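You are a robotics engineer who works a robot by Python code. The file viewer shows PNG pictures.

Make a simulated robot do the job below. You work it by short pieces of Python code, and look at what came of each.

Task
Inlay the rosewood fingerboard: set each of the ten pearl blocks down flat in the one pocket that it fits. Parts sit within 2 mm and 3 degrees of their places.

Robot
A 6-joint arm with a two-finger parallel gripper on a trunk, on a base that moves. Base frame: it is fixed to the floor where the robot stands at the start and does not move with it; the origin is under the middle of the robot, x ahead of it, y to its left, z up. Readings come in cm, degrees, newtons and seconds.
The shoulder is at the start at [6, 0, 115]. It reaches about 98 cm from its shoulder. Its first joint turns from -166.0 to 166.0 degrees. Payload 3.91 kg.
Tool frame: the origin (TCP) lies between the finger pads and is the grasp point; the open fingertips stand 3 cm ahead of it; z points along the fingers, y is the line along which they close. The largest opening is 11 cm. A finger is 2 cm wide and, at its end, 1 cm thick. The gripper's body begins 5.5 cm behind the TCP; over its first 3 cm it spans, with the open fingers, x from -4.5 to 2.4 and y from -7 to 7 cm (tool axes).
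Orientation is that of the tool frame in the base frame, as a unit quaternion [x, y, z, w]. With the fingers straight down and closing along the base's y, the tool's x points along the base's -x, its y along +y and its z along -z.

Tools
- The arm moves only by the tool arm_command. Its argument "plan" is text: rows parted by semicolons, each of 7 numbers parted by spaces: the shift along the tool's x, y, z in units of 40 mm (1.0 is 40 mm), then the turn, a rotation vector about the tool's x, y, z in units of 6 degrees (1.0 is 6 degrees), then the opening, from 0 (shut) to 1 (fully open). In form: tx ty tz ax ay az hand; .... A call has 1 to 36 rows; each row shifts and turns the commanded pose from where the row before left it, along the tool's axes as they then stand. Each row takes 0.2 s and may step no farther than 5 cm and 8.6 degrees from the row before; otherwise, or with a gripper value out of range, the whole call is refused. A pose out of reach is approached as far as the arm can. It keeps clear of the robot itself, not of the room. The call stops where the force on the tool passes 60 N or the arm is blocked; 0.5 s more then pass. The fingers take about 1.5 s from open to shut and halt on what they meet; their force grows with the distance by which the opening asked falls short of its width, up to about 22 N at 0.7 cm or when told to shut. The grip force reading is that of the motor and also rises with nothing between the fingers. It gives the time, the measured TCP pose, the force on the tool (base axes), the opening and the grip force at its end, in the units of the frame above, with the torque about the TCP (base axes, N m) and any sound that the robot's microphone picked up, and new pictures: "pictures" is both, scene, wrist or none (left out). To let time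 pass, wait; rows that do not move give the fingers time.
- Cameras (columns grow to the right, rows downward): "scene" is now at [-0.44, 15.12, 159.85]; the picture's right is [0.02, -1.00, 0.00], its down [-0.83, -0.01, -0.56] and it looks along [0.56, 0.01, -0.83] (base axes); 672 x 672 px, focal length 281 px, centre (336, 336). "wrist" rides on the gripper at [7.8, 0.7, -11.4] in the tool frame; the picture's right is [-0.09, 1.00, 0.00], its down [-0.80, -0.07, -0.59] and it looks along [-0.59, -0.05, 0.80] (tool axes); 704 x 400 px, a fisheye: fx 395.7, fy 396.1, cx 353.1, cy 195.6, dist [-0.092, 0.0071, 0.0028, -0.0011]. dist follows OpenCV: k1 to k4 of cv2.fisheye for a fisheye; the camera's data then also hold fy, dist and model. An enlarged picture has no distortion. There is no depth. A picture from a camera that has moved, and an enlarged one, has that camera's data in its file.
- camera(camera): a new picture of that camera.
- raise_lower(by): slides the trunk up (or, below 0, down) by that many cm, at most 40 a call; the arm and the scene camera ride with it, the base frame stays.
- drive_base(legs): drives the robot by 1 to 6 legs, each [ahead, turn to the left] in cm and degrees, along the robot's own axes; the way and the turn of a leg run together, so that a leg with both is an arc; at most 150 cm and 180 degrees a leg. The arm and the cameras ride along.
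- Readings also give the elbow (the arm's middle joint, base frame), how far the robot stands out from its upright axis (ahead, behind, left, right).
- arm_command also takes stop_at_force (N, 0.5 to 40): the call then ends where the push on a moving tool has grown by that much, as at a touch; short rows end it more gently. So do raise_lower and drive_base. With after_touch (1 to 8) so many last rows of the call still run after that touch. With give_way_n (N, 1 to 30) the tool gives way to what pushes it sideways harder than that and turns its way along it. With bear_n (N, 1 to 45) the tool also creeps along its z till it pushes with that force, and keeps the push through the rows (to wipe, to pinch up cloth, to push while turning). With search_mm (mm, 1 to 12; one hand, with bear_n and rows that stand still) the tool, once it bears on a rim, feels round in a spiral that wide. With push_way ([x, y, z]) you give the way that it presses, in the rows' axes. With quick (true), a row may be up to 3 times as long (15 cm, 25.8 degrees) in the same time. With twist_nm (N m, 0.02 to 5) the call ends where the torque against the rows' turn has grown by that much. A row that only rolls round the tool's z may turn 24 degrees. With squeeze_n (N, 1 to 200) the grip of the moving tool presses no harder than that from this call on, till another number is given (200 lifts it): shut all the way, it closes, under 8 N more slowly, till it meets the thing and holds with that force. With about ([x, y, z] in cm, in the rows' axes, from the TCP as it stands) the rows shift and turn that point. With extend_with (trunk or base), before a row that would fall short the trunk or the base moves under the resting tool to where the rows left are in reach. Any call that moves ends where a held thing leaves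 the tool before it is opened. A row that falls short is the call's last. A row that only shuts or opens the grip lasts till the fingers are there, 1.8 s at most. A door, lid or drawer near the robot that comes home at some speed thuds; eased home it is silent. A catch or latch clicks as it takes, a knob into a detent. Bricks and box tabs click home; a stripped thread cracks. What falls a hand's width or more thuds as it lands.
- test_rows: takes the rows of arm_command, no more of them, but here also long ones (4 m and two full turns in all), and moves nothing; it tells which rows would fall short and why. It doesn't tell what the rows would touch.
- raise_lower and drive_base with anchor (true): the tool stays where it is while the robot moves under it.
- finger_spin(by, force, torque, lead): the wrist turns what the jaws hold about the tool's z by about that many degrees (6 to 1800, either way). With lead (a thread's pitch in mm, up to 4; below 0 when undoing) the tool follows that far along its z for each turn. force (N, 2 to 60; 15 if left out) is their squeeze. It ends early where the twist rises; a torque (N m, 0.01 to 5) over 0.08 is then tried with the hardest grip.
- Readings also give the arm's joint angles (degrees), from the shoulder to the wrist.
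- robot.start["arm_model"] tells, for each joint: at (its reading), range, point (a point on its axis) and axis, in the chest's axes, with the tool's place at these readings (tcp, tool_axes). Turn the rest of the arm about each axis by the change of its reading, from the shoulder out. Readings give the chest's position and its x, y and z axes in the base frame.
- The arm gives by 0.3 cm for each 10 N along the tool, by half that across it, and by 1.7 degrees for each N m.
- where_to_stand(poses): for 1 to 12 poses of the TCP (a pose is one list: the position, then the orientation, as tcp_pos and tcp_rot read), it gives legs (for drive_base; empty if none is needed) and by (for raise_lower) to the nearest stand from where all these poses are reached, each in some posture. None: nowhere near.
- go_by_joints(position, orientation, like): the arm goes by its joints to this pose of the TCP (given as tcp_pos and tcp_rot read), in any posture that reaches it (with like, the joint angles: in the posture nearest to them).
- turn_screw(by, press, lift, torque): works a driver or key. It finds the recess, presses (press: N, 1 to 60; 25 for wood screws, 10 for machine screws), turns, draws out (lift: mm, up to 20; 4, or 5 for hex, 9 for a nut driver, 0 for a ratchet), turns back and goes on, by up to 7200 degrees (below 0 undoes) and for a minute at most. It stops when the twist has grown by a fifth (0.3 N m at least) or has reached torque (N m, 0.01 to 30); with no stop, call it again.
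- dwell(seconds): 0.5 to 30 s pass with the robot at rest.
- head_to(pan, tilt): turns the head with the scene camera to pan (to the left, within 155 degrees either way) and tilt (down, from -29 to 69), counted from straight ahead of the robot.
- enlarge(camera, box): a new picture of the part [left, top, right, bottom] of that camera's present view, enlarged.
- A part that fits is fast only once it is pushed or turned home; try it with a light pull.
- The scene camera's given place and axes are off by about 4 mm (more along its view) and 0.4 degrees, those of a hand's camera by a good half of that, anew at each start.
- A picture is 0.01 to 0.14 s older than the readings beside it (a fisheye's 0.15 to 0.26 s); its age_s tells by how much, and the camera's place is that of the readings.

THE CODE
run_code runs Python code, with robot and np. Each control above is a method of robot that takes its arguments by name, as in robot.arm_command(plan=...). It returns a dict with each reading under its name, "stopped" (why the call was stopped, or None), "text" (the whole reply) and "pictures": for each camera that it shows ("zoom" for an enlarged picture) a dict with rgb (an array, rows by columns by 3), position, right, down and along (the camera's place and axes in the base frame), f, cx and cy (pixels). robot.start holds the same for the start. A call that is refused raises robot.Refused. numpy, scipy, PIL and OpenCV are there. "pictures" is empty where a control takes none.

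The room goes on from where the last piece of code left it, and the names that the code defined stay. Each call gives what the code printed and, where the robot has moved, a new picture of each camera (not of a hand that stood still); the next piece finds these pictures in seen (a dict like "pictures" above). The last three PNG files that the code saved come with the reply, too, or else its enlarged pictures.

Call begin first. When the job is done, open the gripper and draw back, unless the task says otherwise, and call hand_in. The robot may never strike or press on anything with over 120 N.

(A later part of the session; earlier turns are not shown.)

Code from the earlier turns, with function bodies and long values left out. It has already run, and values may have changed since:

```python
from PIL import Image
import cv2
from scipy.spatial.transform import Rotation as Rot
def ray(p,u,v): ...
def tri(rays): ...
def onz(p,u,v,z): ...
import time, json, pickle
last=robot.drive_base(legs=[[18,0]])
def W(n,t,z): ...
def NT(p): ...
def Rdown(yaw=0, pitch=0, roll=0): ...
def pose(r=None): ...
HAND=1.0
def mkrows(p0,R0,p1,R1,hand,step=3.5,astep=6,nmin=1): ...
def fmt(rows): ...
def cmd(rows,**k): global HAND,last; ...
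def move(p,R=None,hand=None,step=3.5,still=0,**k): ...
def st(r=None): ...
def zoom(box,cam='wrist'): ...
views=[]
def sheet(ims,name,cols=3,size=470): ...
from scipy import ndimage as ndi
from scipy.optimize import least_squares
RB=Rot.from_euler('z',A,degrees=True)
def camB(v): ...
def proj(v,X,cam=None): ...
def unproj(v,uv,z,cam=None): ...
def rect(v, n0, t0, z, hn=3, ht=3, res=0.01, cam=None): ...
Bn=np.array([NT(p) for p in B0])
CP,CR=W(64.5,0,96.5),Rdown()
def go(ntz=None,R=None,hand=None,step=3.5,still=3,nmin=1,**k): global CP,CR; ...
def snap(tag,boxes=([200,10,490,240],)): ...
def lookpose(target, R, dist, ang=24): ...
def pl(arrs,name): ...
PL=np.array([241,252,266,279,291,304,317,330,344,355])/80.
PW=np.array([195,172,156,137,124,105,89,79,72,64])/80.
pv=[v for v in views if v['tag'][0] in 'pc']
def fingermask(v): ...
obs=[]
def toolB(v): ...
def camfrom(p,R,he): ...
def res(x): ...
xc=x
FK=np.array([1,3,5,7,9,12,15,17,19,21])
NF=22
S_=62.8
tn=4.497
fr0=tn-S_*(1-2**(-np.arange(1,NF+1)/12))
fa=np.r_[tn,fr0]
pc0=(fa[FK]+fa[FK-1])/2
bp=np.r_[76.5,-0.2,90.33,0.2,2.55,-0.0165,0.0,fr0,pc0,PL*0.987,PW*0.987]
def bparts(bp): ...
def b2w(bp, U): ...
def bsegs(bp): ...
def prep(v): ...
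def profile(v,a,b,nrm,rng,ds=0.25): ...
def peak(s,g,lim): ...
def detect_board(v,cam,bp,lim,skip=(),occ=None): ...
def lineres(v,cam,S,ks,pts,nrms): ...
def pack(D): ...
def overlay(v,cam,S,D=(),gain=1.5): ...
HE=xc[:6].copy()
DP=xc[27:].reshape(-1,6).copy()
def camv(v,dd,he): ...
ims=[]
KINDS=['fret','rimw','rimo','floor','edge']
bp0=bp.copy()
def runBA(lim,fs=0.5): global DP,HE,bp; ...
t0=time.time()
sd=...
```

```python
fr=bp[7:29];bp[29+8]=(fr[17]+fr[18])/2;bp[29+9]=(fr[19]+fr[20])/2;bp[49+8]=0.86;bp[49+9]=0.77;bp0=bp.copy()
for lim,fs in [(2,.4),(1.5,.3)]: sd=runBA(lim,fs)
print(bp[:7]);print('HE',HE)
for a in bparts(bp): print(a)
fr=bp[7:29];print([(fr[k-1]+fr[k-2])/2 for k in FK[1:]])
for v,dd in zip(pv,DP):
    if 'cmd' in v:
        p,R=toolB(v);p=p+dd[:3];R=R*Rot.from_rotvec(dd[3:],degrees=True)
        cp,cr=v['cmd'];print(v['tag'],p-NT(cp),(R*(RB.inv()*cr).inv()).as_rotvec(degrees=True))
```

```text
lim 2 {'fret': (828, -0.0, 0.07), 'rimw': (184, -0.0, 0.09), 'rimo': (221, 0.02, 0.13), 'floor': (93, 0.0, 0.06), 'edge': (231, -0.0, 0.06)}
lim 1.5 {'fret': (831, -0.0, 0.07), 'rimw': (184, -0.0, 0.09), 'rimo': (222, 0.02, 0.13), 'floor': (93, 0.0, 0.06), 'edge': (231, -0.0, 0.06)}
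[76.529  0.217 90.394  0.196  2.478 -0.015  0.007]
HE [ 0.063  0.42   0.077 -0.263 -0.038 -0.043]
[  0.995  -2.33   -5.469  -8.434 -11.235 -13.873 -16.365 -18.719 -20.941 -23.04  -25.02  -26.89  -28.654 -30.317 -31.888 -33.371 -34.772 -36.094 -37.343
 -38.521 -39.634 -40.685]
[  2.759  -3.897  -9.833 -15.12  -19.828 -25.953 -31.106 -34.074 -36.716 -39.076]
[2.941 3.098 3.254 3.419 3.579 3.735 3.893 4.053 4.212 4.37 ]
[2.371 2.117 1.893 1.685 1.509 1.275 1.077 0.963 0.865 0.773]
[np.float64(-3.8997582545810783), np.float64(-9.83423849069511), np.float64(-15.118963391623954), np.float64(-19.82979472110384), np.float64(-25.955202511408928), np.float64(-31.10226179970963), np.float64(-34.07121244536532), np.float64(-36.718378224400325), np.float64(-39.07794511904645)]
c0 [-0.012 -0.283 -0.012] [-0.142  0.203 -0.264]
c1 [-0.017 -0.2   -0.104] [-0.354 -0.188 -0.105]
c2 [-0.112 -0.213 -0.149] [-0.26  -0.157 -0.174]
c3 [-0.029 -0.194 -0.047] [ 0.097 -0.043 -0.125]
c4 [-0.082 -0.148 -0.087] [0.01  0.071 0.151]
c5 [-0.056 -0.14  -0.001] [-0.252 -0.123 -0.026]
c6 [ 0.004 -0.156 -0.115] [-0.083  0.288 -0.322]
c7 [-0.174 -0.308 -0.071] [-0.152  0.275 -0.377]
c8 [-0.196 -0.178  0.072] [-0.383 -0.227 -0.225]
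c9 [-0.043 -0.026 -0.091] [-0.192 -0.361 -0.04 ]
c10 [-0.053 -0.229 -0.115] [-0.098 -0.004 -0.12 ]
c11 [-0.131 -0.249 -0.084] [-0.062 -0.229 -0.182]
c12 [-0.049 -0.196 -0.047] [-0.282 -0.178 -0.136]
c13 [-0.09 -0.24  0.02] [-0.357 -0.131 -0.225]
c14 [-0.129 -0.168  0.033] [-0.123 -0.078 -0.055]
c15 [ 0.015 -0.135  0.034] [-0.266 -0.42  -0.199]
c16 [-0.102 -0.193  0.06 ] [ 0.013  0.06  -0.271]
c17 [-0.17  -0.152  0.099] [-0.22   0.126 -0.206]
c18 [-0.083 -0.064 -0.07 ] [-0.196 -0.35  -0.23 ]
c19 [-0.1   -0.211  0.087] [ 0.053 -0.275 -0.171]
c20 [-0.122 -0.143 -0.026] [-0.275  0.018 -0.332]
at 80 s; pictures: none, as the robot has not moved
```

```python
SB,SINFO=bsegs(bp)
def tool2cam(p,R): return camfrom(p,R,HE)
def robust(r,k): return np.sign(r)*k*np.sqrt(np.log1p((r/k)**2))
def localize(vs,skip=(),init=None,lims=(10,4,2),mask=None):
    p0,R0=init or toolB(vs[0])
    d=np.zeros(6)
    def pr(d): return p0+d[:3],R0*Rot.from_rotvec(d[3:],degrees=True)
    for lim in lims:
        cam=tool2cam(*pr(d))
        Ds=[]
        for v in vs:
            sc=max(1,v['f']/807) if lim>2 else max(1,v['f']/1200)
            D=detect_board(v,cam,bp,lim*sc,skip)
            if lim>=8: D=[q for q in D if q[1] in('fret','edge')] 
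            if D: Ds.append((v,pack(D)))
        def res(d,parts=False):
            cam=tool2cam(*pr(d))
            r=np.concatenate([lineres(v,cam,SB,*D[:3])*np.where(D[3]=='rimo',.5,1) for v,D in Ds])
            if parts: return r
            return np.r_[robust(r,max(.3,lim/4))/0.15,d/[.1,.1,.1,.15,.15,.12]]
        d=least_squares(res,d,method='lm').x
    r=res(d,True)
    p,R=pr(d)
    return p,R,(len(r),round(float(1.48*np.median(np.abs(r))),2),int((np.abs(r)>0.7).sum()))
R0B=RB.inv()*Rdown()
def rv(R): return (R*R0B.inv()).as_rotvec(degrees=True)
def nudge(dn=0,dt=0,dz=0,rot=(0,0,0),**k):
    return go(NT(CP)+[dn,dt,dz],RB*Rot.from_rotvec(rot,degrees=True)*RB.inv()*CR,**k)
def pic(box=[200,10,490,240]):
    z=zoom(box);z['read']={k:v for k,v in last.items() if k!='pictures'};z['cmd']=(CP.copy(),CR);return z
go((76.5,-22,97),Rdown());go((76.5,-20,94.5))
pp,RR,q=localize([pic()]);print(pp,rv(RR),q)
for d in [(0,0,0)]*2+[(0,.02,0)]*5+[(0,-.02,0)]*5+[(.02,0,0)]*5+[(-.02,0,0)]*5+[(0,0,-.05)]*4:
    nudge(*d);p,R,q=localize([pic()]);print(d,p-pp,rv(R),q,'| read',NT(last['tcp_pos'])-p)
```

```text
[ 76.41  -20.168  94.511] [-0.031 -0.226 -0.1  ] (42, 0.14, 1)
(0, 0, 0) [ 0.04   0.015 -0.018] [-0.006 -0.236 -0.102] (42, 0.14, 1) | read [-0.065 -0.073  0.046]
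(0, 0, 0) [ 0.037  0.014 -0.018] [-0.008 -0.236 -0.101] (43, 0.14, 1) | read [-0.062 -0.072  0.037]
(0, 0.02, 0) [ 0.037  0.014 -0.018] [-0.006 -0.233 -0.101] (42, 0.15, 1) | read [-0.062 -0.072  0.037]
(0, 0.02, 0) [ 0.033  0.011 -0.013] [ 0.038 -0.241 -0.078] (41, 0.13, 0) | read [-0.058 -0.069  0.032]
(0, 0.02, 0) [-0.041  0.044 -0.038] [ 0.037 -0.226 -0.077] (43, 0.13, 1) | read [-0.025  0.064 -0.004]
(0, 0.02, 0) [-0.04   0.044 -0.042] [ 0.038 -0.225 -0.078] (43, 0.14, 1) | read [-0.026  0.065  0.   ]
(0, 0.02, 0) [-0.039  0.044 -0.041] [ 0.033 -0.224 -0.081] (43, 0.12, 1) | read [-0.031  0.056 -0.001]
(0, -0.02, 0) [-0.017  0.042 -0.071] [-0.    -0.222 -0.099] (42, 0.12, 1) | read [-0.03   0.06  -0.001]
(0, -0.02, 0) [-0.019  0.043 -0.073] [-0.005 -0.225 -0.103] (42, 0.13, 1) | read [-0.028  0.059  0.001]
(0, -0.02, 0) [-0.04  -0.056 -0.09 ] [ 0.04  -0.223 -0.082] (41, 0.14, 0) | read [ 0.03  -0.126 -0.002]
(0, -0.02, 0) [-0.022 -0.066 -0.122] [ 0.09 -0.23 -0.05] (42, 0.16, 0) | read [ 0.03  -0.124 -0.009]
(0, -0.02, 0) [-0.018 -0.063 -0.123] [ 0.039 -0.22  -0.078] (41, 0.13, 0) | read [ 0.027 -0.127  0.001]
(0.02, 0, 0) [-0.018 -0.062 -0.124] [ 0.035 -0.212 -0.08 ] (41, 0.12, 0) | read [ 0.027 -0.128  0.002]
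(0.02, 0, 0) [ 0.006 -0.063 -0.053] [-0.017 -0.22  -0.11 ] (42, 0.14, 1) | read [ 0.034 -0.129 -0.019]
(0.02, 0, 0) [ 0.016 -0.069 -0.078] [ 0.037 -0.236 -0.081] (41, 0.12, 0) | read [ 0.024 -0.122 -0.004]
(0.02, 0, 0) [ 0.131 -0.111 -0.105] [ 0.052 -0.195 -0.074] (40, 0.14, 0) | read [-0.057 -0.105 -0.026]
(0.02, 0, 0) [ 0.131 -0.108 -0.102] [ 0.032 -0.232 -0.077] (41, 0.12, 0) | read [-0.066 -0.104 -0.019]
(-0.02, 0, 0) [ 0.13  -0.108 -0.103] [ 0.037 -0.235 -0.076] (41, 0.12, 0) | read [-0.065 -0.104 -0.018]
(-0.02, 0, 0) [ 0.043 -0.078 -0.125] [ 0.098 -0.257 -0.046] (42, 0.16, 1) | read [0.106 0.08  0.083]
(-0.02, 0, 0) [ 0.053 -0.075 -0.131] [ 0.039 -0.236 -0.079] (41, 0.14, 0) | read [0.096 0.077 0.09 ]
(-0.02, 0, 0) [ 0.054 -0.075 -0.132] [ 0.038 -0.233 -0.078] (41, 0.15, 0) | read [0.095 0.077 0.09 ]
(-0.02, 0, 0) [-0.02  -0.045 -0.053] [ 0.077 -0.246 -0.059] (42, 0.16, 1) | read [-0.033  0.052  0.101]
(0, 0, -0.05) [-0.008 -0.049 -0.182] [ 0.103 -0.235 -0.044] (42, 0.16, 0) | read [0.078 0.039 0.06 ]
(0, 0, -0.05) [ 0.001 -0.046 -0.184] [ 0.033 -0.216 -0.08 ] (41, 0.12, 0) | read [0.069 0.036 0.063]
(0, 0, -0.05) [ 0.029 -0.054 -0.237] [ 0.076 -0.233 -0.056] (42, 0.15, 1) | read [0.068 0.033 0.065]
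(0, 0, -0.05) [ 0.064 -0.057 -0.299] [ 0.03  -0.219 -0.081] (41, 0.12, 1) | read [-0.097  0.088  0.158]
at 108 s; pictures: scene, wrist, 157_zoom.png, 159_zoom.png, 161_zoom.png
```

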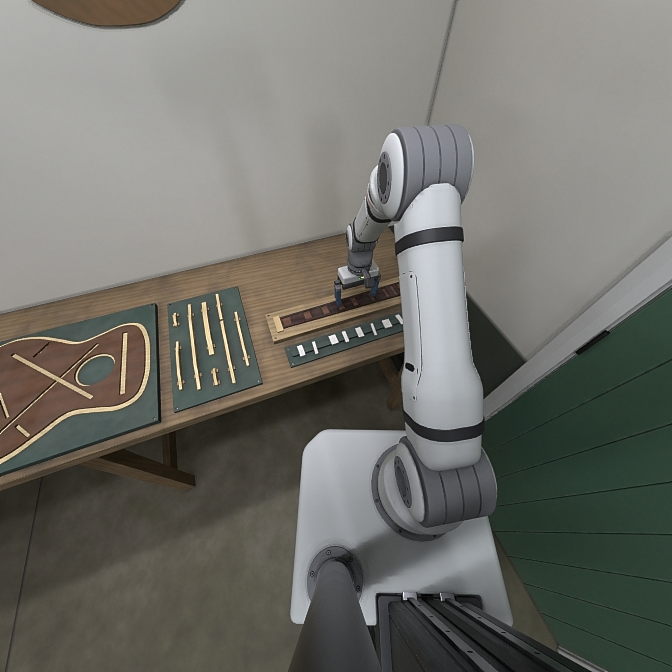

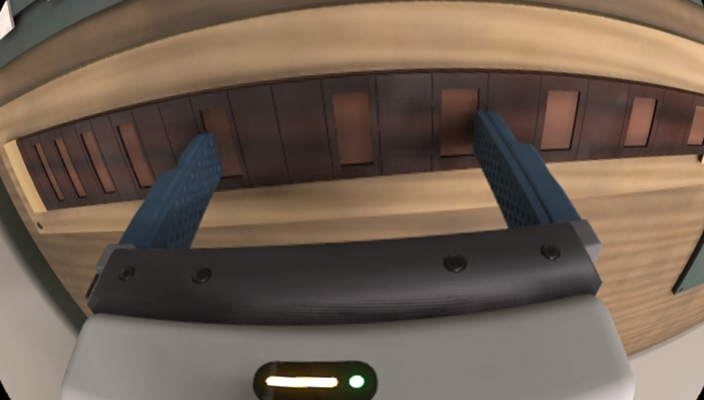

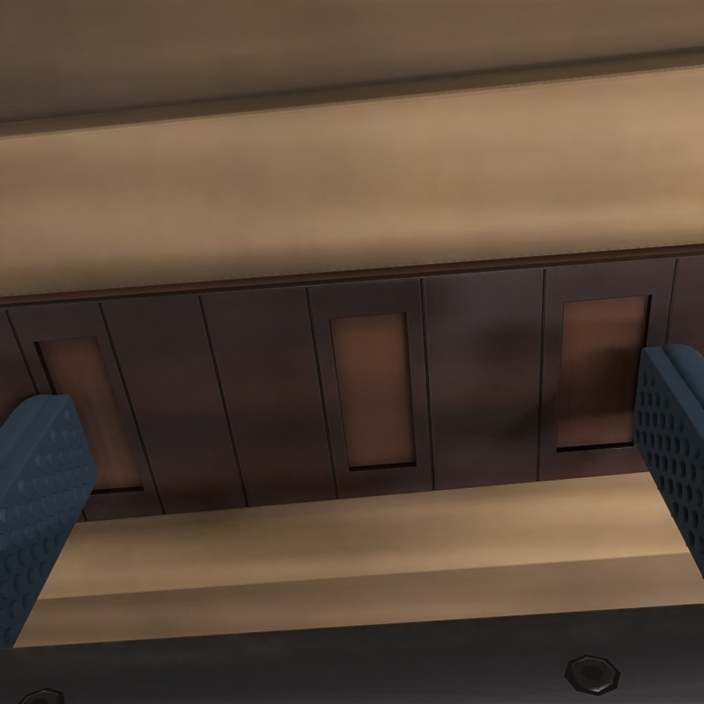

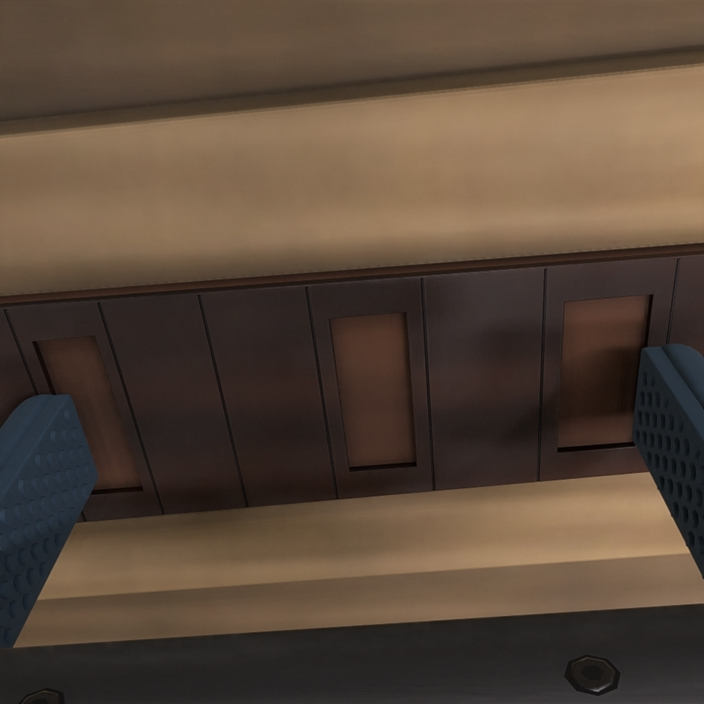

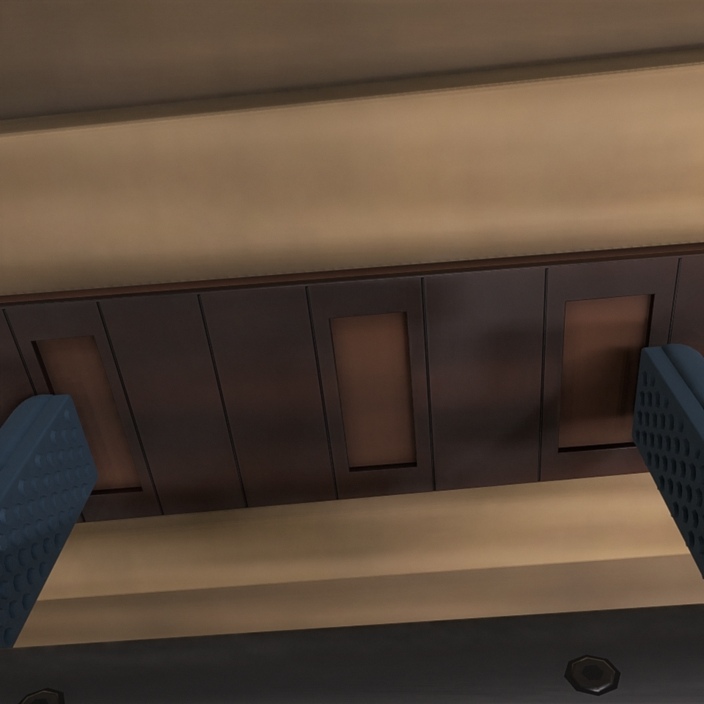

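```python
def path(pts,R=None,hand=None,still=3,step=3.5,**k):
    global CP,CR
    hand=HAND if hand is None else hand
    rows=[];p,Rr=CP,CR;R=CR if R is None else R
    for q in pts:
        nm=int(q[3]) if len(q)>3 else 1
        rows+=mkrows(p,Rr,W(*q[:3]),R,hand,step,nmin=nm);p,Rr=W(*q[:3]),R
    r=cmd(rows+[[0]*6+[hand]]*still,**k);CP,CR=p,Rr
    return r
base=np.array([76.5,-20,94.5])
for d in [(0,0,0)]*4+[(0,.02,0),(0,.04,0),(0,.06,0),(0,.08,0),(.02,0,0),(.04,0,0),(.06,0,0),(.08,0,0),(0,0,-.03),(0,0,-.06)]:
    q=base+d
    path([q+[0,0.5,0.6],np.r_[q,3]],still=4)
    p,R,qq=localize([pic()]);print(d,p-q,rv(R),qq,last['joint angles'],last['chest position'])
```

```text
(0, 0, 0) [-0.084 -0.213 -0.089] [-0.031 -0.204 -0.12 ] (42, 0.15, 1) [-9.9, 42.2, 0.0, 100.5, 0.2, 37.1, -11.9] [18.34, 0.02, 115.0]
(0, 0, 0) [-0.082 -0.262 -0.09 ] [ 0.043 -0.219 -0.081] (41, 0.13, 0) [-9.8, 42.2, 0.0, 100.5, 0.2, 37.2, -12.0] [18.34, 0.02, 115.0]
(0, 0, 0) [-0.078 -0.223 -0.112] [ 0.037 -0.219 -0.082] (41, 0.12, 0) [-9.9, 42.2, 0.0, 100.5, 0.2, 37.1, -11.9] [18.34, 0.02, 115.0]
(0, 0, 0) [-0.087 -0.235 -0.096] [ 0.041 -0.233 -0.082] (41, 0.15, 0) [-9.8, 42.2, 0.0, 100.5, 0.2, 37.1, -12.0] [18.34, 0.02, 115.0]
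(0, 0.02, 0) [ 0.008 -0.197 -0.071] [ 0.088 -0.238 -0.047] (42, 0.14, 0) [-9.9, 42.3, 0.0, 100.3, 0.2, 37.3, -11.9] [18.34, 0.02, 115.0]
(0, 0.04, 0) [-0.074 -0.246 -0.061] [ 0.038 -0.229 -0.083] (43, 0.14, 2) [-9.9, 42.2, 0.0, 100.5, 0.2, 37.2, -11.9] [18.34, 0.02, 115.0]
(0, 0.06, 0) [-0.067 -0.164 -0.139] [-0.036 -0.187 -0.116] (41, 0.16, 1) [-10.0, 42.2, 0.0, 100.6, 0.2, 37.1, -11.8] [18.34, 0.02, 115.0]
(0, 0.08, 0) [-0.098 -0.222 -0.045] [-0.009 -0.23  -0.106] (42, 0.14, 1) [-9.9, 42.1, 0.0, 100.6, 0.2, 37.2, -11.9] [18.34, 0.02, 115.0]
(0.02, 0, 0) [-0.137 -0.178  0.   ] [ 0.013 -0.225 -0.093] (42, 0.13, 1) [-9.9, 42.0, 0.0, 100.6, 0.2, 37.2, -11.9] [18.34, 0.02, 115.0]
(0.04, 0, 0) [-0.159 -0.271 -0.127] [ 0.041 -0.22  -0.086] (41, 0.13, 0) [-9.8, 42.2, 0.0, 100.6, 0.2, 37.1, -12.0] [18.34, 0.02, 115.0]
(0.06, 0, 0) [-0.125 -0.296 -0.054] [ 0.041 -0.224 -0.081] (41, 0.13, 1) [-9.8, 42.2, 0.0, 100.4, 0.2, 37.2, -12.0] [18.34, 0.02, 115.0]
(0.08, 0, 0) [ 0.016 -0.372 -0.053] [ 0.011 -0.225 -0.089] (45, 0.12, 1) [-9.7, 42.3, 0.0, 100.1, 0.2, 37.4, -12.1] [18.34, 0.02, 115.0]
(0, 0, -0.03) [-0.056 -0.37  -0.098] [ 0.068 -0.239 -0.072] (45, 0.14, 1) [-9.7, 42.3, 0.0, 100.4, 0.2, 37.2, -12.1] [18.34, 0.02, 115.0]
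(0, 0, -0.06) [-0.119 -0.345 -0.052] [ 0.062 -0.22  -0.066] (47, 0.14, 0) [-9.7, 42.2, 0.0, 100.5, 0.2, 37.1, -12.1] [18.34, 0.02, 115.0]
at 132 s; pictures: scene, wrist, 186_zoom.png, 188_zoom.png, 190_zoom.png
```

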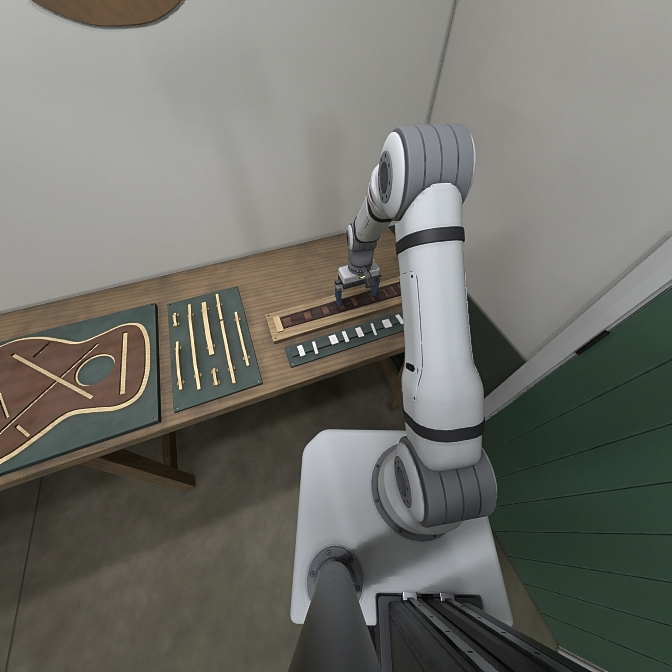

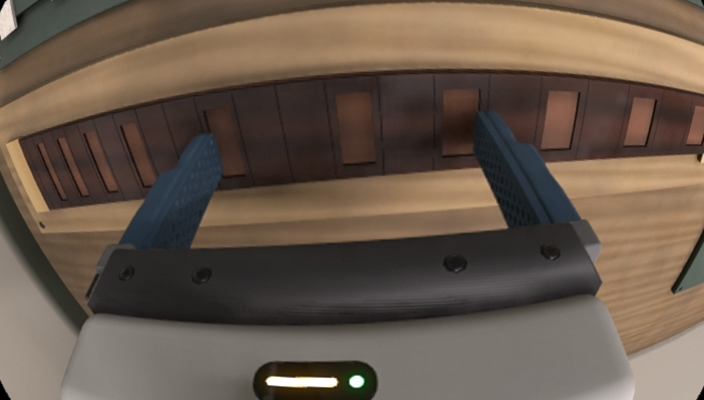

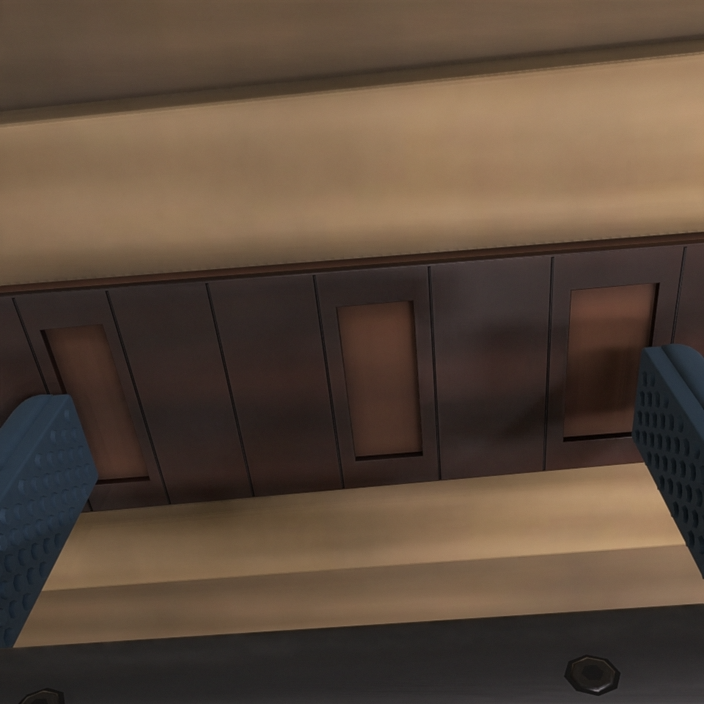

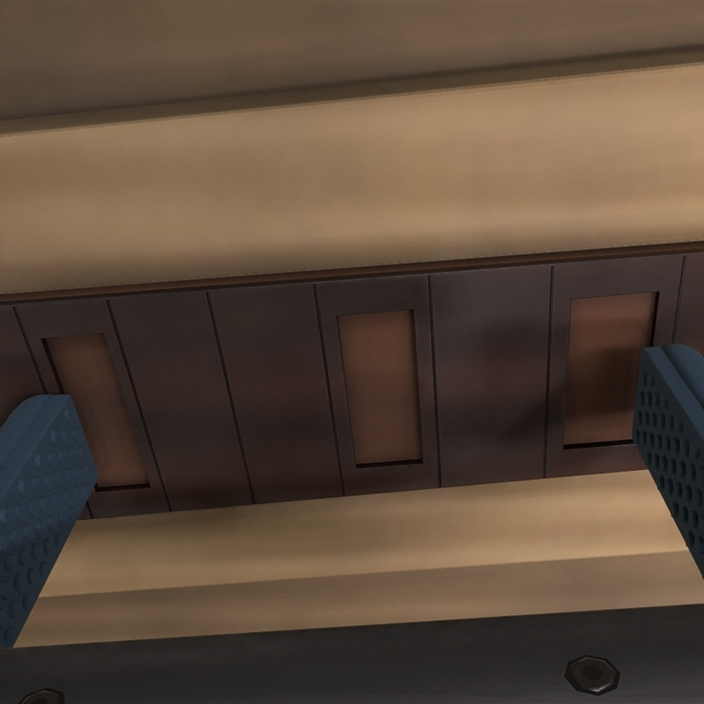

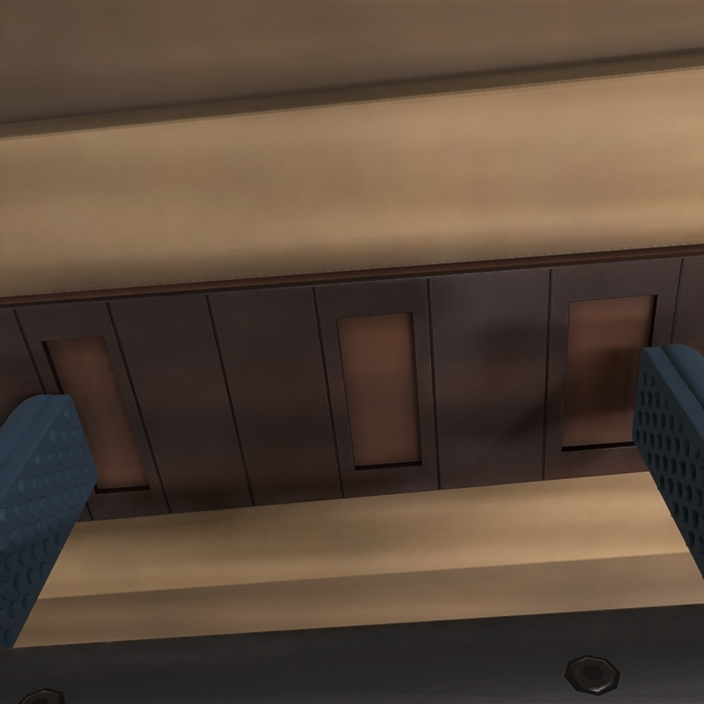

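```python
def fishpix(X,cam=None):
    # bench point -> pixel of the plain wrist picture
    c,M=cam or tool2cam(NT(CP)+OFF,RB.inv()*CR)
    Y=(np.asarray(X)-c)@M;r=np.hypot(Y[0],Y[1]);th=np.arctan2(r,Y[2])
    td=th*(1-0.092*th**2+0.0071*th**4+0.0028*th**6-0.0011*th**8)
    return np.array([353.1+395.7*td*Y[0]/r,195.6+396.1*td*Y[1]/r])
OFF=np.array([-0.08,-0.25,-0.07])
def picat(X,h=60):
    u=fishpix(X);u=np.clip(u,[h,h],[704-h,400-h]);return pic([u[0]-h,u[1]-h,u[0]+h,u[1]+h])
Bi=Bn+[-0.75,0.05,0.3]
sets=[]
go((72,-20,102))
for t in [-37,-28,-19,-10,-1]:
    go((67,t,103),Rdown(),still=4)
    sets.append(([pic([230,90,480,300])],[picat([64.8,t+3,90],65),picat([64.8,t-3,90],65)]))
for y,ts in [(-90,[-2,-12,-22,-32]),(90,[-36,-26,-16,-6])]:
    if y==90: go((70.5,-32,101),Rdown(0))
    for t in ts:
        go((70.5,t,99),Rdown(y),still=4)
        tt=t+(1.0 if y==90 else -1.0)*0
        sets.append(([picat([76.5,tt,90.4],90)],[picat([64.8,tt,90],90)]))
sheet([v['rgb'] for s in sets for v in s[0]+s[1]],'s1.png',8,200)
for s in sets:
    p,R,q=localize(s[0]);s[0][0]['loc']=(p,R);print(p-NT(s[0][0]['cmd'][0]),q)
```

```text
[-0.159 -0.375  0.058] (62, 0.04, 0)
[-0.271 -0.277 -0.023] (87, 0.06, 0)
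[-0.141 -0.381  0.019] (65, 0.06, 0)
[-0.158 -0.338 -0.058] (64, 0.08, 0)
[ 0.045 -0.126 -0.147] (49, 0.07, 0)
[-0.052 -0.29  -0.192] (27, 0.17, 1)
[-0.053 -0.246 -0.123] (38, 0.19, 1)
[-0.216 -0.235 -0.213] (39, 0.15, 1)
[-0.082 -0.207 -0.048] (57, 0.14, 2)
[-0.043 -0.28  -0.019] (83, 0.24, 2)
[-0.065 -0.373 -0.014] (49, 0.2, 2)
[ 0.085 -0.2    0.014] (51, 0.2, 1)
[ 0.098 -0.273  0.003] (45, 0.22, 2)
at 162 s; pictures: scene, wrist, s1.png
```

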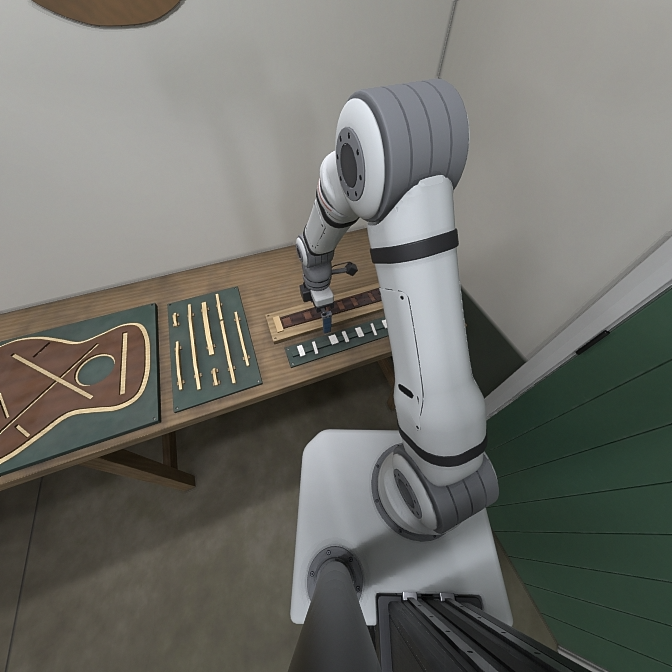

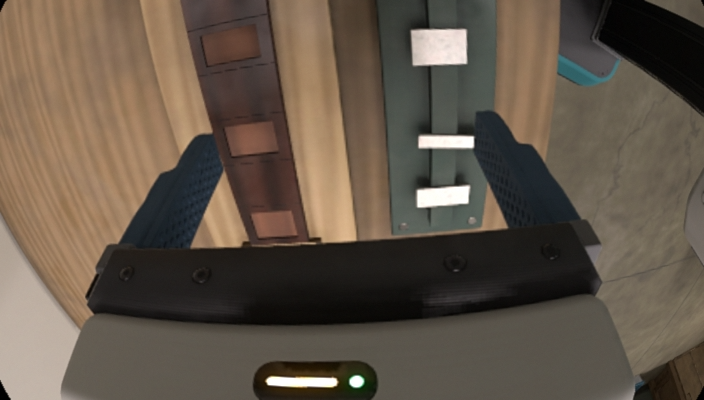

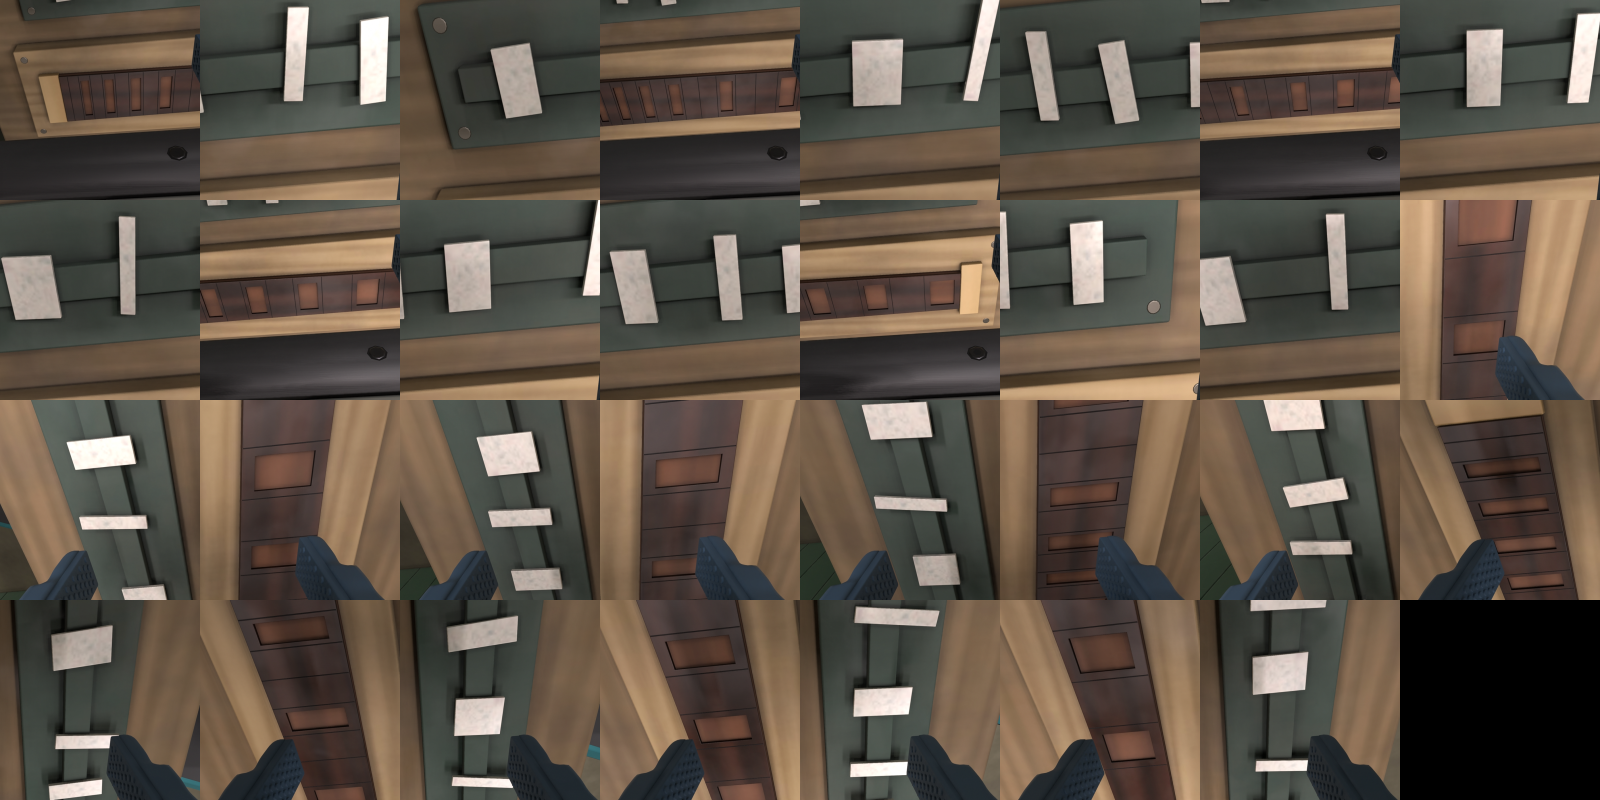

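```python
SIDES=[((1,0),(1,-1),(1,1)),((-1,0),(-1,-1),(-1,1)),((0,1),(-1,1),(1,1)),((0,-1),(-1,-1),(1,-1))]
def boxsegs(c,Rm,L,Wd,th):
    # c = centre of top face; returns 8 segs: side i -> 2i top, 2i+1 bottom
    S=[]
    for o,a,b in SIDES:
        for z in (0,-th): S.append([[a[0]*L/2,a[1]*Wd/2,z],[b[0]*L/2,b[1]*Wd/2,z]])
    return np.array(S)@Rm.T+c
def Rz(a): return Rot.from_euler('z',a,degrees=True).as_matrix()
def detect_block(v,cam,c,Rm,L,Wd,th,lim,piece=0.7,ends=0.1):
    prep(v);S=boxsegs(c,Rm,L,Wd,th);out=[]
    for i,(o,_,_) in enumerate(SIDES):
        o3=Rm@np.array([o[0],o[1],0.]);mid=S[2*i].mean(0)
        a,b=proj(v,S[2*i],cam);d=(b-a)/np.linalg.norm(b-a);nrm=np.array([-d[1],d[0]])
        if (proj(v,mid+0.01*o3,cam)-proj(v,mid,cam))@nrm<0: nrm=-nrm
        side=(proj(v,S[2*i+1].mean(0),cam)-proj(v,mid,cam))@nrm
        if side<-0.5: todo=[(2*i,'sil')]
        elif side>3: todo=[(2*i+1,'bot')]+([(2*i,'top')] if lim<side*0.7 else [])
        else: continue
        Ln=np.linalg.norm(S[2*i][1]-S[2*i][0]);e=ends/Ln;npc=max(2,int(round(Ln/piece)));fs=np.linspace(e,1-e,npc+1)
        for k,kind in todo:
            for f0,f1 in zip(fs[:-1],fs[1:]):
                pa,pb=proj(v,S[k][0]+np.outer([f0,f1],S[k][1]-S[k][0]),cam)
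                s,p=profile(v,pa,pb,nrm,lim+5)
                if s is None: continue
                lum=p.mean(1)
                g=-ndi.gaussian_filter1d(lum,2.5,order=1)*4
                if kind=='bot':
                    # outermost strong drop
                    w=np.abs(s)<=lim;gm=g[w].max()
                    cand=[q for q in range(1,len(s)-1) if w[q] and g[q]>=g[q-1] and g[q]>g[q+1] and g[q]>0.35*gm]
                    if not cand: continue
                    q=cand[-1];den=g[q-1]-2*g[q]+g[q+1];off=s[q]+0.5*(g[q-1]-g[q+1])/den*0.25;stn=g[q]
                else: off,stn=peak(s,g,lim)
                if off is None or stn<(12 if kind=='sil' else 5): continue
                out.append((k,kind,(pa+pb)/2+off*nrm,nrm,off))
    return out
def blobs(v,cam,z):
    prep(v);im=ndi.gaussian_filter(v['f32'],(1,1,0))
    m=(im.min(2)>95)&(im[...,0]<im[...,2]*1.35)
    m=ndi.binary_opening(m,iterations=2);lab,nl=ndi.label(m);out=[]
    for l in range(1,nl+1):
        yy,xx=np.nonzero(lab==l)
        if len(yy)<800: continue
        cut=xx.min()<3 or yy.min()<3 or xx.max()>700 or yy.max()>700 or v['bad'][yy,xx].any()
        X=unproj(v,np.c_[xx,yy],z,cam)[:,:2]
        (cx,cy),(a,b),an=cv2.minAreaRect((X*100).astype(np.float32))
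        if a<b: a,b,an=b,a,an+90
        an=(an+90)%180-90
        out.append((cx/100,cy/100,an,a/100,b/100,cut))
    return out
bv=[]
for s in sets:
    for v in s[1]: bv.append((v,s[0][0]['loc']))
acc=[[] for _ in range(10)];ob=[]
for i,(v,loc) in enumerate(bv):
    cam=tool2cam(*loc)
    for b in blobs(v,cam,89.9):
        j=np.argmin(np.abs(Bi[:,1]-b[1]))
        if not b[5] and abs(Bi[j,1]-b[1])<1 and abs(Bi[j,0]-b[0])<1: acc[j].append(b[:5]);ob.append((i,j,proj(v,np.r_[b[:2],89.9],cam)))
for j in range(10):
    rs=[]
    for i,jj,uv in ob:
        if jj==j:
            cam=tool2cam(*bv[i][1]);d=unproj(bv[i][0],uv,80,cam)-cam[0];rs.append((cam[0],d/np.linalg.norm(d)))
    print(j,len(acc[j]),np.median(acc[j],0),tri(rs)[0] if len(rs)>1 else None)
```

```text
0 2 [64.96   1.71   0.186  3.59   1.508] [64.96   1.711 89.917]
1 2 [64.524 -2.36  -4.55   4.214  0.887] [64.524 -2.358 89.909]
2 3 [65.292 -8.383  0.242  3.092  2.093] [65.285 -8.386 89.911]
3 2 [ 65.001 -12.083  -2.832   3.89    1.09 ] [ 65.    -12.087  89.884]
4 5 [ 65.012 -16.688  -2.88    3.419   1.676] [ 65.011 -16.682  89.921]
5 3 [ 64.509 -21.141  -7.89    4.376   0.758] [ 64.494 -21.134  89.9  ]
6 4 [ 65.041 -25.887  -2.809   2.944   2.371] [ 65.04  -25.89   89.896]
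7 4 [ 65.058 -30.497   3.213   3.742   1.266] [ 65.054 -30.497  89.91 ]
8 3 [ 64.472 -34.115  -4.522   4.062   0.975] [ 64.465 -34.109  89.911]
9 2 [ 65.071 -39.713   3.232   3.253   1.866] [ 65.071 -39.714  89.921]
at 162 s; pictures: none, as the robot has not moved
```

```python
BK=np.array([np.median(a,0) for a in acc]);BK[:,3]-=0.08;BK[:,4]-=0.07
ZB,TH=90.03,0.25
groups=[dict(vs=s[1],p=s[0][0]['loc'][0],R=s[0][0]['loc'][1],sig=[.02,.02,.02,.06,.06,.04],d=np.zeros(6)) for s in sets]
for v in views[10:20]:
    p,R=toolB(v);groups.append(dict(vs=[v],p=p,R=R,sig=[.08,.08,.08,.12,.12,.1],d=np.zeros(6)))
def gcam(g,d): return tool2cam(g['p']+d[:3],g['R']*Rot.from_rotvec(d[3:],degrees=True))
def blkS(b,z,th): return boxsegs(np.r_[b[:2],z],Rz(b[2]),b[3],b[4],th)
for lim,fs in [(9,3),(5,1),(2.5,.5),(1.8,.4)]:
    data=[]
    for gi,g in enumerate(groups):
        cam=gcam(g,g['d'])
        for v in g['vs']:
            for j in range(10):
                c=np.r_[BK[j,:2],ZB]
                if (c-cam[0])@cam[1][:,2]<5: continue
                u=proj(v,c,cam)
                if u.min()<-50 or u.max()>750: continue
                D=detect_block(v,cam,c,Rz(BK[j,2]),BK[j,3],BK[j,4],TH,lim)
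                if D: data.append((gi,v,j,pack(D)))
    ng=len(groups)
    def res(x,parts=False):
        B=x[:50].reshape(10,5);z,th=x[50:52];d=x[52:].reshape(-1,6)
        Ss=[blkS(b,z,th) for b in B];cams=[gcam(g,dd) for g,dd in zip(groups,d)]
        r=np.concatenate([lineres(v,cams[gi],Ss[j],*D[:3]) for gi,v,j,D in data])
        if parts: return r
        return np.r_[robust(r,fs)/0.3,(d/np.array([g['sig'] for g in groups])).ravel(),(th-.25)/.1]
    x=np.r_[BK.ravel(),ZB,TH,np.ravel([g['d'] for g in groups])]
    x=least_squares(res,x,max_nfev=12).x
    BK=x[:50].reshape(10,5);ZB,TH=x[50:52]
    for g,dd in zip(groups,x[52:].reshape(-1,6)): g['d']=dd
    r=res(x,True);kd=np.concatenate([D[3][3] for D in data])
    print(lim,ZB,TH,{k:(int((kd==k).sum()),round(float(np.median(r[kd==k])),2),round(float(1.48*np.median(np.abs(r[kd==k]))),2)) for k in set(kd)})
_,PT,PL,PW=bparts(bp)
MATCH={}
for j in range(10):
    k=int(np.argmin(np.abs(PL-BK[j,3]-.07)+np.abs(PW-BK[j,4]-.07)));MATCH[j]=k
    print(j,BK[j],'-> pocket',k,'play',round(PL[k]-BK[j,3],3),round(PW[k]-BK[j,4],3))
```

```text
9 89.93593630639387 0.1799161022239037 {np.str_('sil'): (450, 0.03, 0.34), np.str_('bot'): (297, 0.13, 0.78)}
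5 89.94130687933834 0.24683899032117973 {np.str_('sil'): (464, -0.0, 0.06), np.str_('bot'): (118, -0.0, 0.27)}
2.5 89.94930715226013 0.27273263297792627 {np.str_('sil'): (473, 0.01, 0.08), np.str_('top'): (224, 0.04, 0.2), np.str_('bot'): (294, -0.02, 0.09)}
1.8 89.95048101324488 0.27425319223010736 {np.str_('sil'): (475, 0.02, 0.09), np.str_('top'): (329, 0.03, 0.19), np.str_('bot'): (324, -0.01, 0.12)}
0 [64.976  1.703  0.16   3.53   1.461] -> pocket 4 play 0.049 0.048
1 [64.544 -2.375 -4.501  4.17   0.815] -> pocket 8 play 0.042 0.05
2 [65.303 -8.39   0.159  3.052  2.065] -> pocket 1 play 0.046 0.052
3 [ 65.009 -12.095  -2.869   3.851   1.029] -> pocket 6 play 0.042 0.048
4 [ 65.02  -16.696  -2.854   3.373   1.639] -> pocket 3 play 0.046 0.046
5 [ 64.51  -21.141  -7.728   4.334   0.725] -> pocket 9 play 0.036 0.048
6 [ 65.04  -25.903  -2.827   2.897   2.323] -> pocket 0 play 0.044 0.048
7 [ 65.049 -30.509   3.141   3.696   1.226] -> pocket 5 play 0.039 0.049
8 [ 64.461 -34.128  -4.461   4.019   0.919] -> pocket 7 play 0.034 0.044
9 [ 65.069 -39.723   3.141   3.218   1.844] -> pocket 2 play 0.035 0.049
at 162 s; pictures: none, as the robot has not moved
```

```python
TH=0.28
go((74,-20,99),Rdown(0),hand=0.3)
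go(np.array([76.55,-22.9,94.2])-OFF,Rdown(0),hand=0.0,still=8,squeeze_n=6)
st()
zc=pic([285,60,405,180]);Image.fromarray(zc['rgb']).save('s1.png')
T=[]
for k in range(25):
    p,R,q=localize([pic()]);F=np.array(last['mean force'])
    T.append((p[2],F[2]));print(NT(CP)[2].round(3),p,rv(R),q,F)
    if F[2]>3.5 or p[2]<93.0: break
    nudge(dz=-0.2 if p[2]>93.85 else -0.05,still=5)
nudge(dz=1.0);st()
```

```text
ntz [ 76.572 -23.056  94.22 ] rot(tool) [-0.113 -0.022  0.249] F [0.1, -0.4, 0.0] w 0.0 ff 0.1 t 168.3
94.27 [ 76.61  -23.147  94.14 ] [-0.019  0.111 -0.29 ] (36, 0.09, 1) [0.13 0.08 0.03]
94.07 [ 76.676 -23.066  94.081] [ 0.009  0.113 -0.283] (39, 0.13, 1) [ 0.23  0.05 -0.04]
93.87 [ 76.633 -23.042  93.82 ] [-0.02   0.104 -0.298] (39, 0.13, 1) [-0.03  0.28  0.07]
93.82 [ 76.666 -23.054  93.766] [-0.017  0.105 -0.297] (38, 0.11, 1) [0.09 0.14 0.15]
93.77 [ 76.666 -23.053  93.768] [-0.016  0.111 -0.295] (38, 0.13, 1) [-0.17 -0.21  0.16]
93.72 [ 76.686 -23.058  93.639] [-0.033  0.134 -0.304] (36, 0.12, 1) [-0.07  0.16  0.18]
93.67 [ 76.685 -23.059  93.64 ] [-0.031  0.131 -0.305] (36, 0.13, 1) [-0.09 -0.06  0.09]
93.62 [ 76.61  -23.027  93.512] [-0.03   0.128 -0.303] (36, 0.13, 1) [ 0.08 -0.05  0.02]
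93.57 [ 76.644 -23.036  93.456] [-0.028  0.124 -0.306] (36, 0.12, 1) [-0.2  -0.1  -0.25]
93.52 [ 76.644 -23.036  93.458] [-0.029  0.119 -0.306] (36, 0.12, 1) [-0.36 -0.26 -0.03]
93.47 [ 76.571 -23.007  93.437] [-0.018  0.128 -0.3  ] (35, 0.11, 1) [-0.27 -0.09  0.57]
93.42 [ 76.568 -23.007  93.436] [-0.021  0.077 -0.302] (35, 0.12, 1) [-0.82  0.1   2.86]
93.37 [ 76.571 -22.981  93.437] [-0.098  0.119 -0.332] (35, 0.11, 1) [-0.71 -1.92  2.87]
93.32 [ 76.567 -22.985  93.434] [-0.03   0.012 -0.31 ] (35, 0.12, 1) [-1.05 -0.21  5.  ]
ntz [ 76.755 -22.838  94.14 ] rot(tool) [-0.113 -0.022  0.249] F [0.8, -0.1, 0.2] w 0.0 ff 0.1 t 186.0
at 186 s; pictures: scene, wrist, s1.png
```

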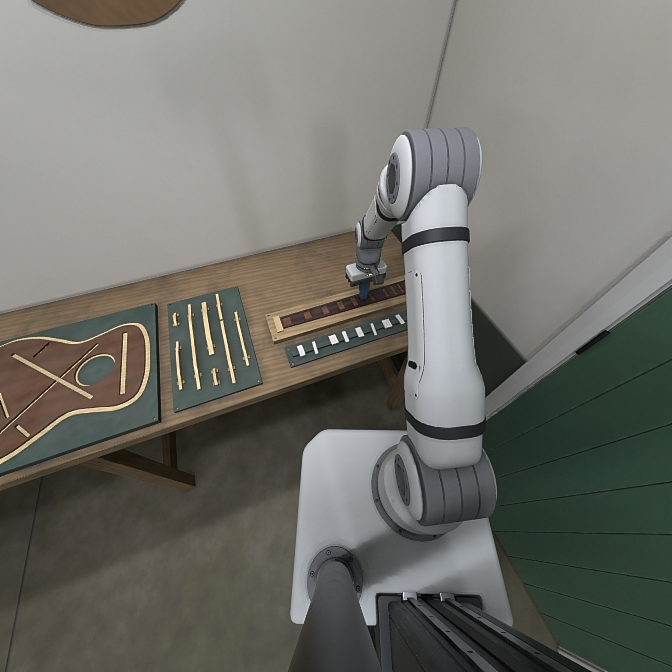

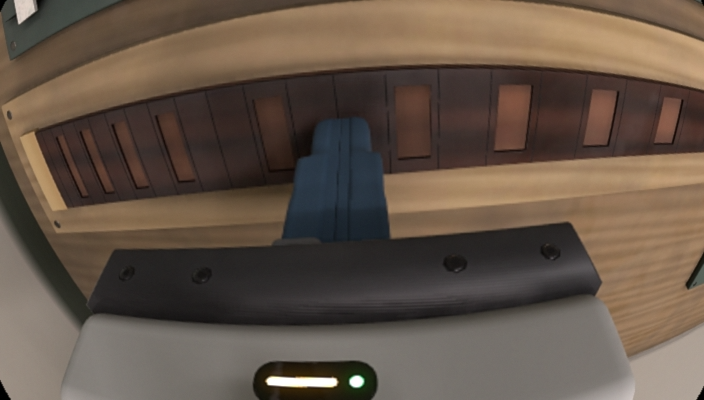

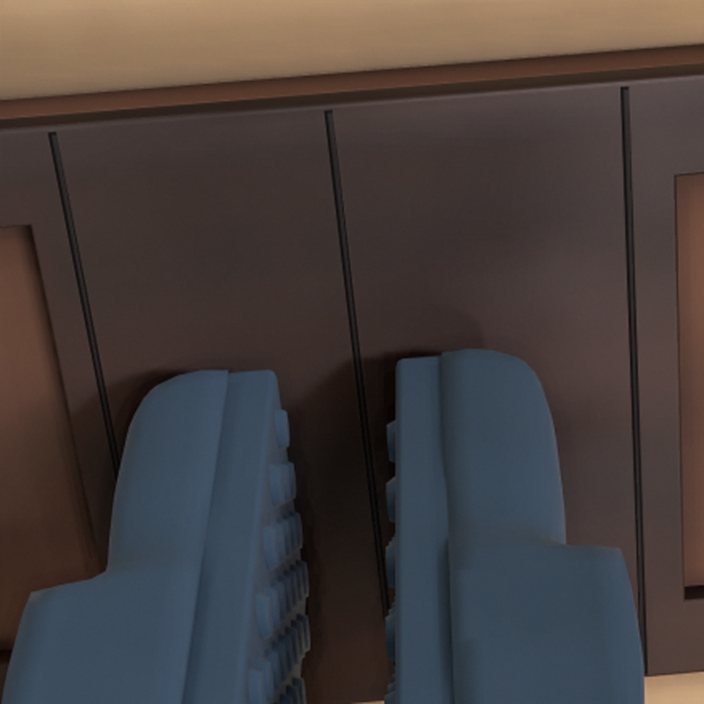

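```python
TIP=3.043
def trunk(by,**k):
    global last,CP
    last=robot.raise_lower(by=by,**k);CP=CP+[0,0,by]
    if last['stopped']: print('STOPPED',last['stopped'])
    return last
def wait(s=0.5):
    global last
    last=robot.dwell(seconds=s);return last
go(NT(CP)+[0,0,0.6]);wait()
zc=pic([285,60,405,180]);Image.fromarray(zc['rgb']).save('s1.png')
pp,RR,q=localize([pic()]);print(pp,rv(RR),q,last['joint angles'])
for by in [-0.1,-0.1,-0.05,-0.3,0.2,0.05,0.3]:
    try:
        trunk(by);wait()
    except robot.Refused as e: print('refused',by,e);continue
    p,R,q=localize([pic()]);print(by,p-pp,rv(R),q,last['joint angles'],last['chest position'],last['clock'])
nudge();p,R,q=localize([pic()]);print('zero rows',p-pp,rv(R),q,last['joint angles'],last['chest position'],last['clock'])
```

```text
[ 76.573 -22.943  94.824] [ 0.011  0.134 -0.27 ] (46, 0.1, 0) [-7.2, 42.6, 0.0, 98.7, -0.1, 38.8, -14.1]
-0.1 [ 0.018 -0.004 -0.035] [ 0.012  0.14  -0.273] (47, 0.11, 0) [-7.2, 42.7, 0.0, 98.6, -0.1, 38.8, -14.1] [18.34, 0.02, 115.0] 188.5
-0.1 [ 0.035 -0.009 -0.163] [ 0.014  0.151 -0.27 ] (46, 0.11, 0) [-7.2, 42.8, 0.0, 98.6, -0.1, 38.7, -14.1] [18.34, 0.02, 115.0] 189.6
-0.05 [ 0.035 -0.008 -0.161] [ 0.016  0.151 -0.269] (45, 0.12, 0) [-7.2, 42.8, 0.0, 98.6, -0.1, 38.7, -14.1] [18.34, 0.02, 115.0] 190.5
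-0.3 [ 0.024 -0.008 -0.565] [ 0.019  0.151 -0.279] (42, 0.14, 1) [-7.2, 42.9, 0.0, 98.6, -0.1, 38.6, -14.1] [18.19, 0.1, 114.54] 191.7
0.2 [-0.029  0.02  -0.356] [ 0.015  0.128 -0.274] (44, 0.13, 1) [-7.2, 42.6, 0.0, 98.8, -0.1, 38.7, -14.1] [18.19, 0.1, 114.54] 192.9
0.05 [-0.014  0.015 -0.288] [ 0.012  0.14  -0.273] (46, 0.12, 1) [-7.2, 42.6, 0.0, 98.7, -0.1, 38.8, -14.1] [18.19, 0.1, 114.54] 193.9
0.3 [-0.007  0.012  0.002] [ 0.007  0.127 -0.27 ] (47, 0.11, 0) [-7.2, 42.6, 0.0, 98.7, -0.1, 38.8, -14.1] [18.15, -0.11, 114.79] 195.3
zero rows [-0.002  0.012  0.007] [ 0.003  0.123 -0.271] (47, 0.1, 0) [-7.2, 42.6, 0.0, 98.7, -0.1, 38.8, -14.1] [18.15, -0.11, 114.79] 196.1
at 196 s; pictures: scene, wrist, s1.png
```

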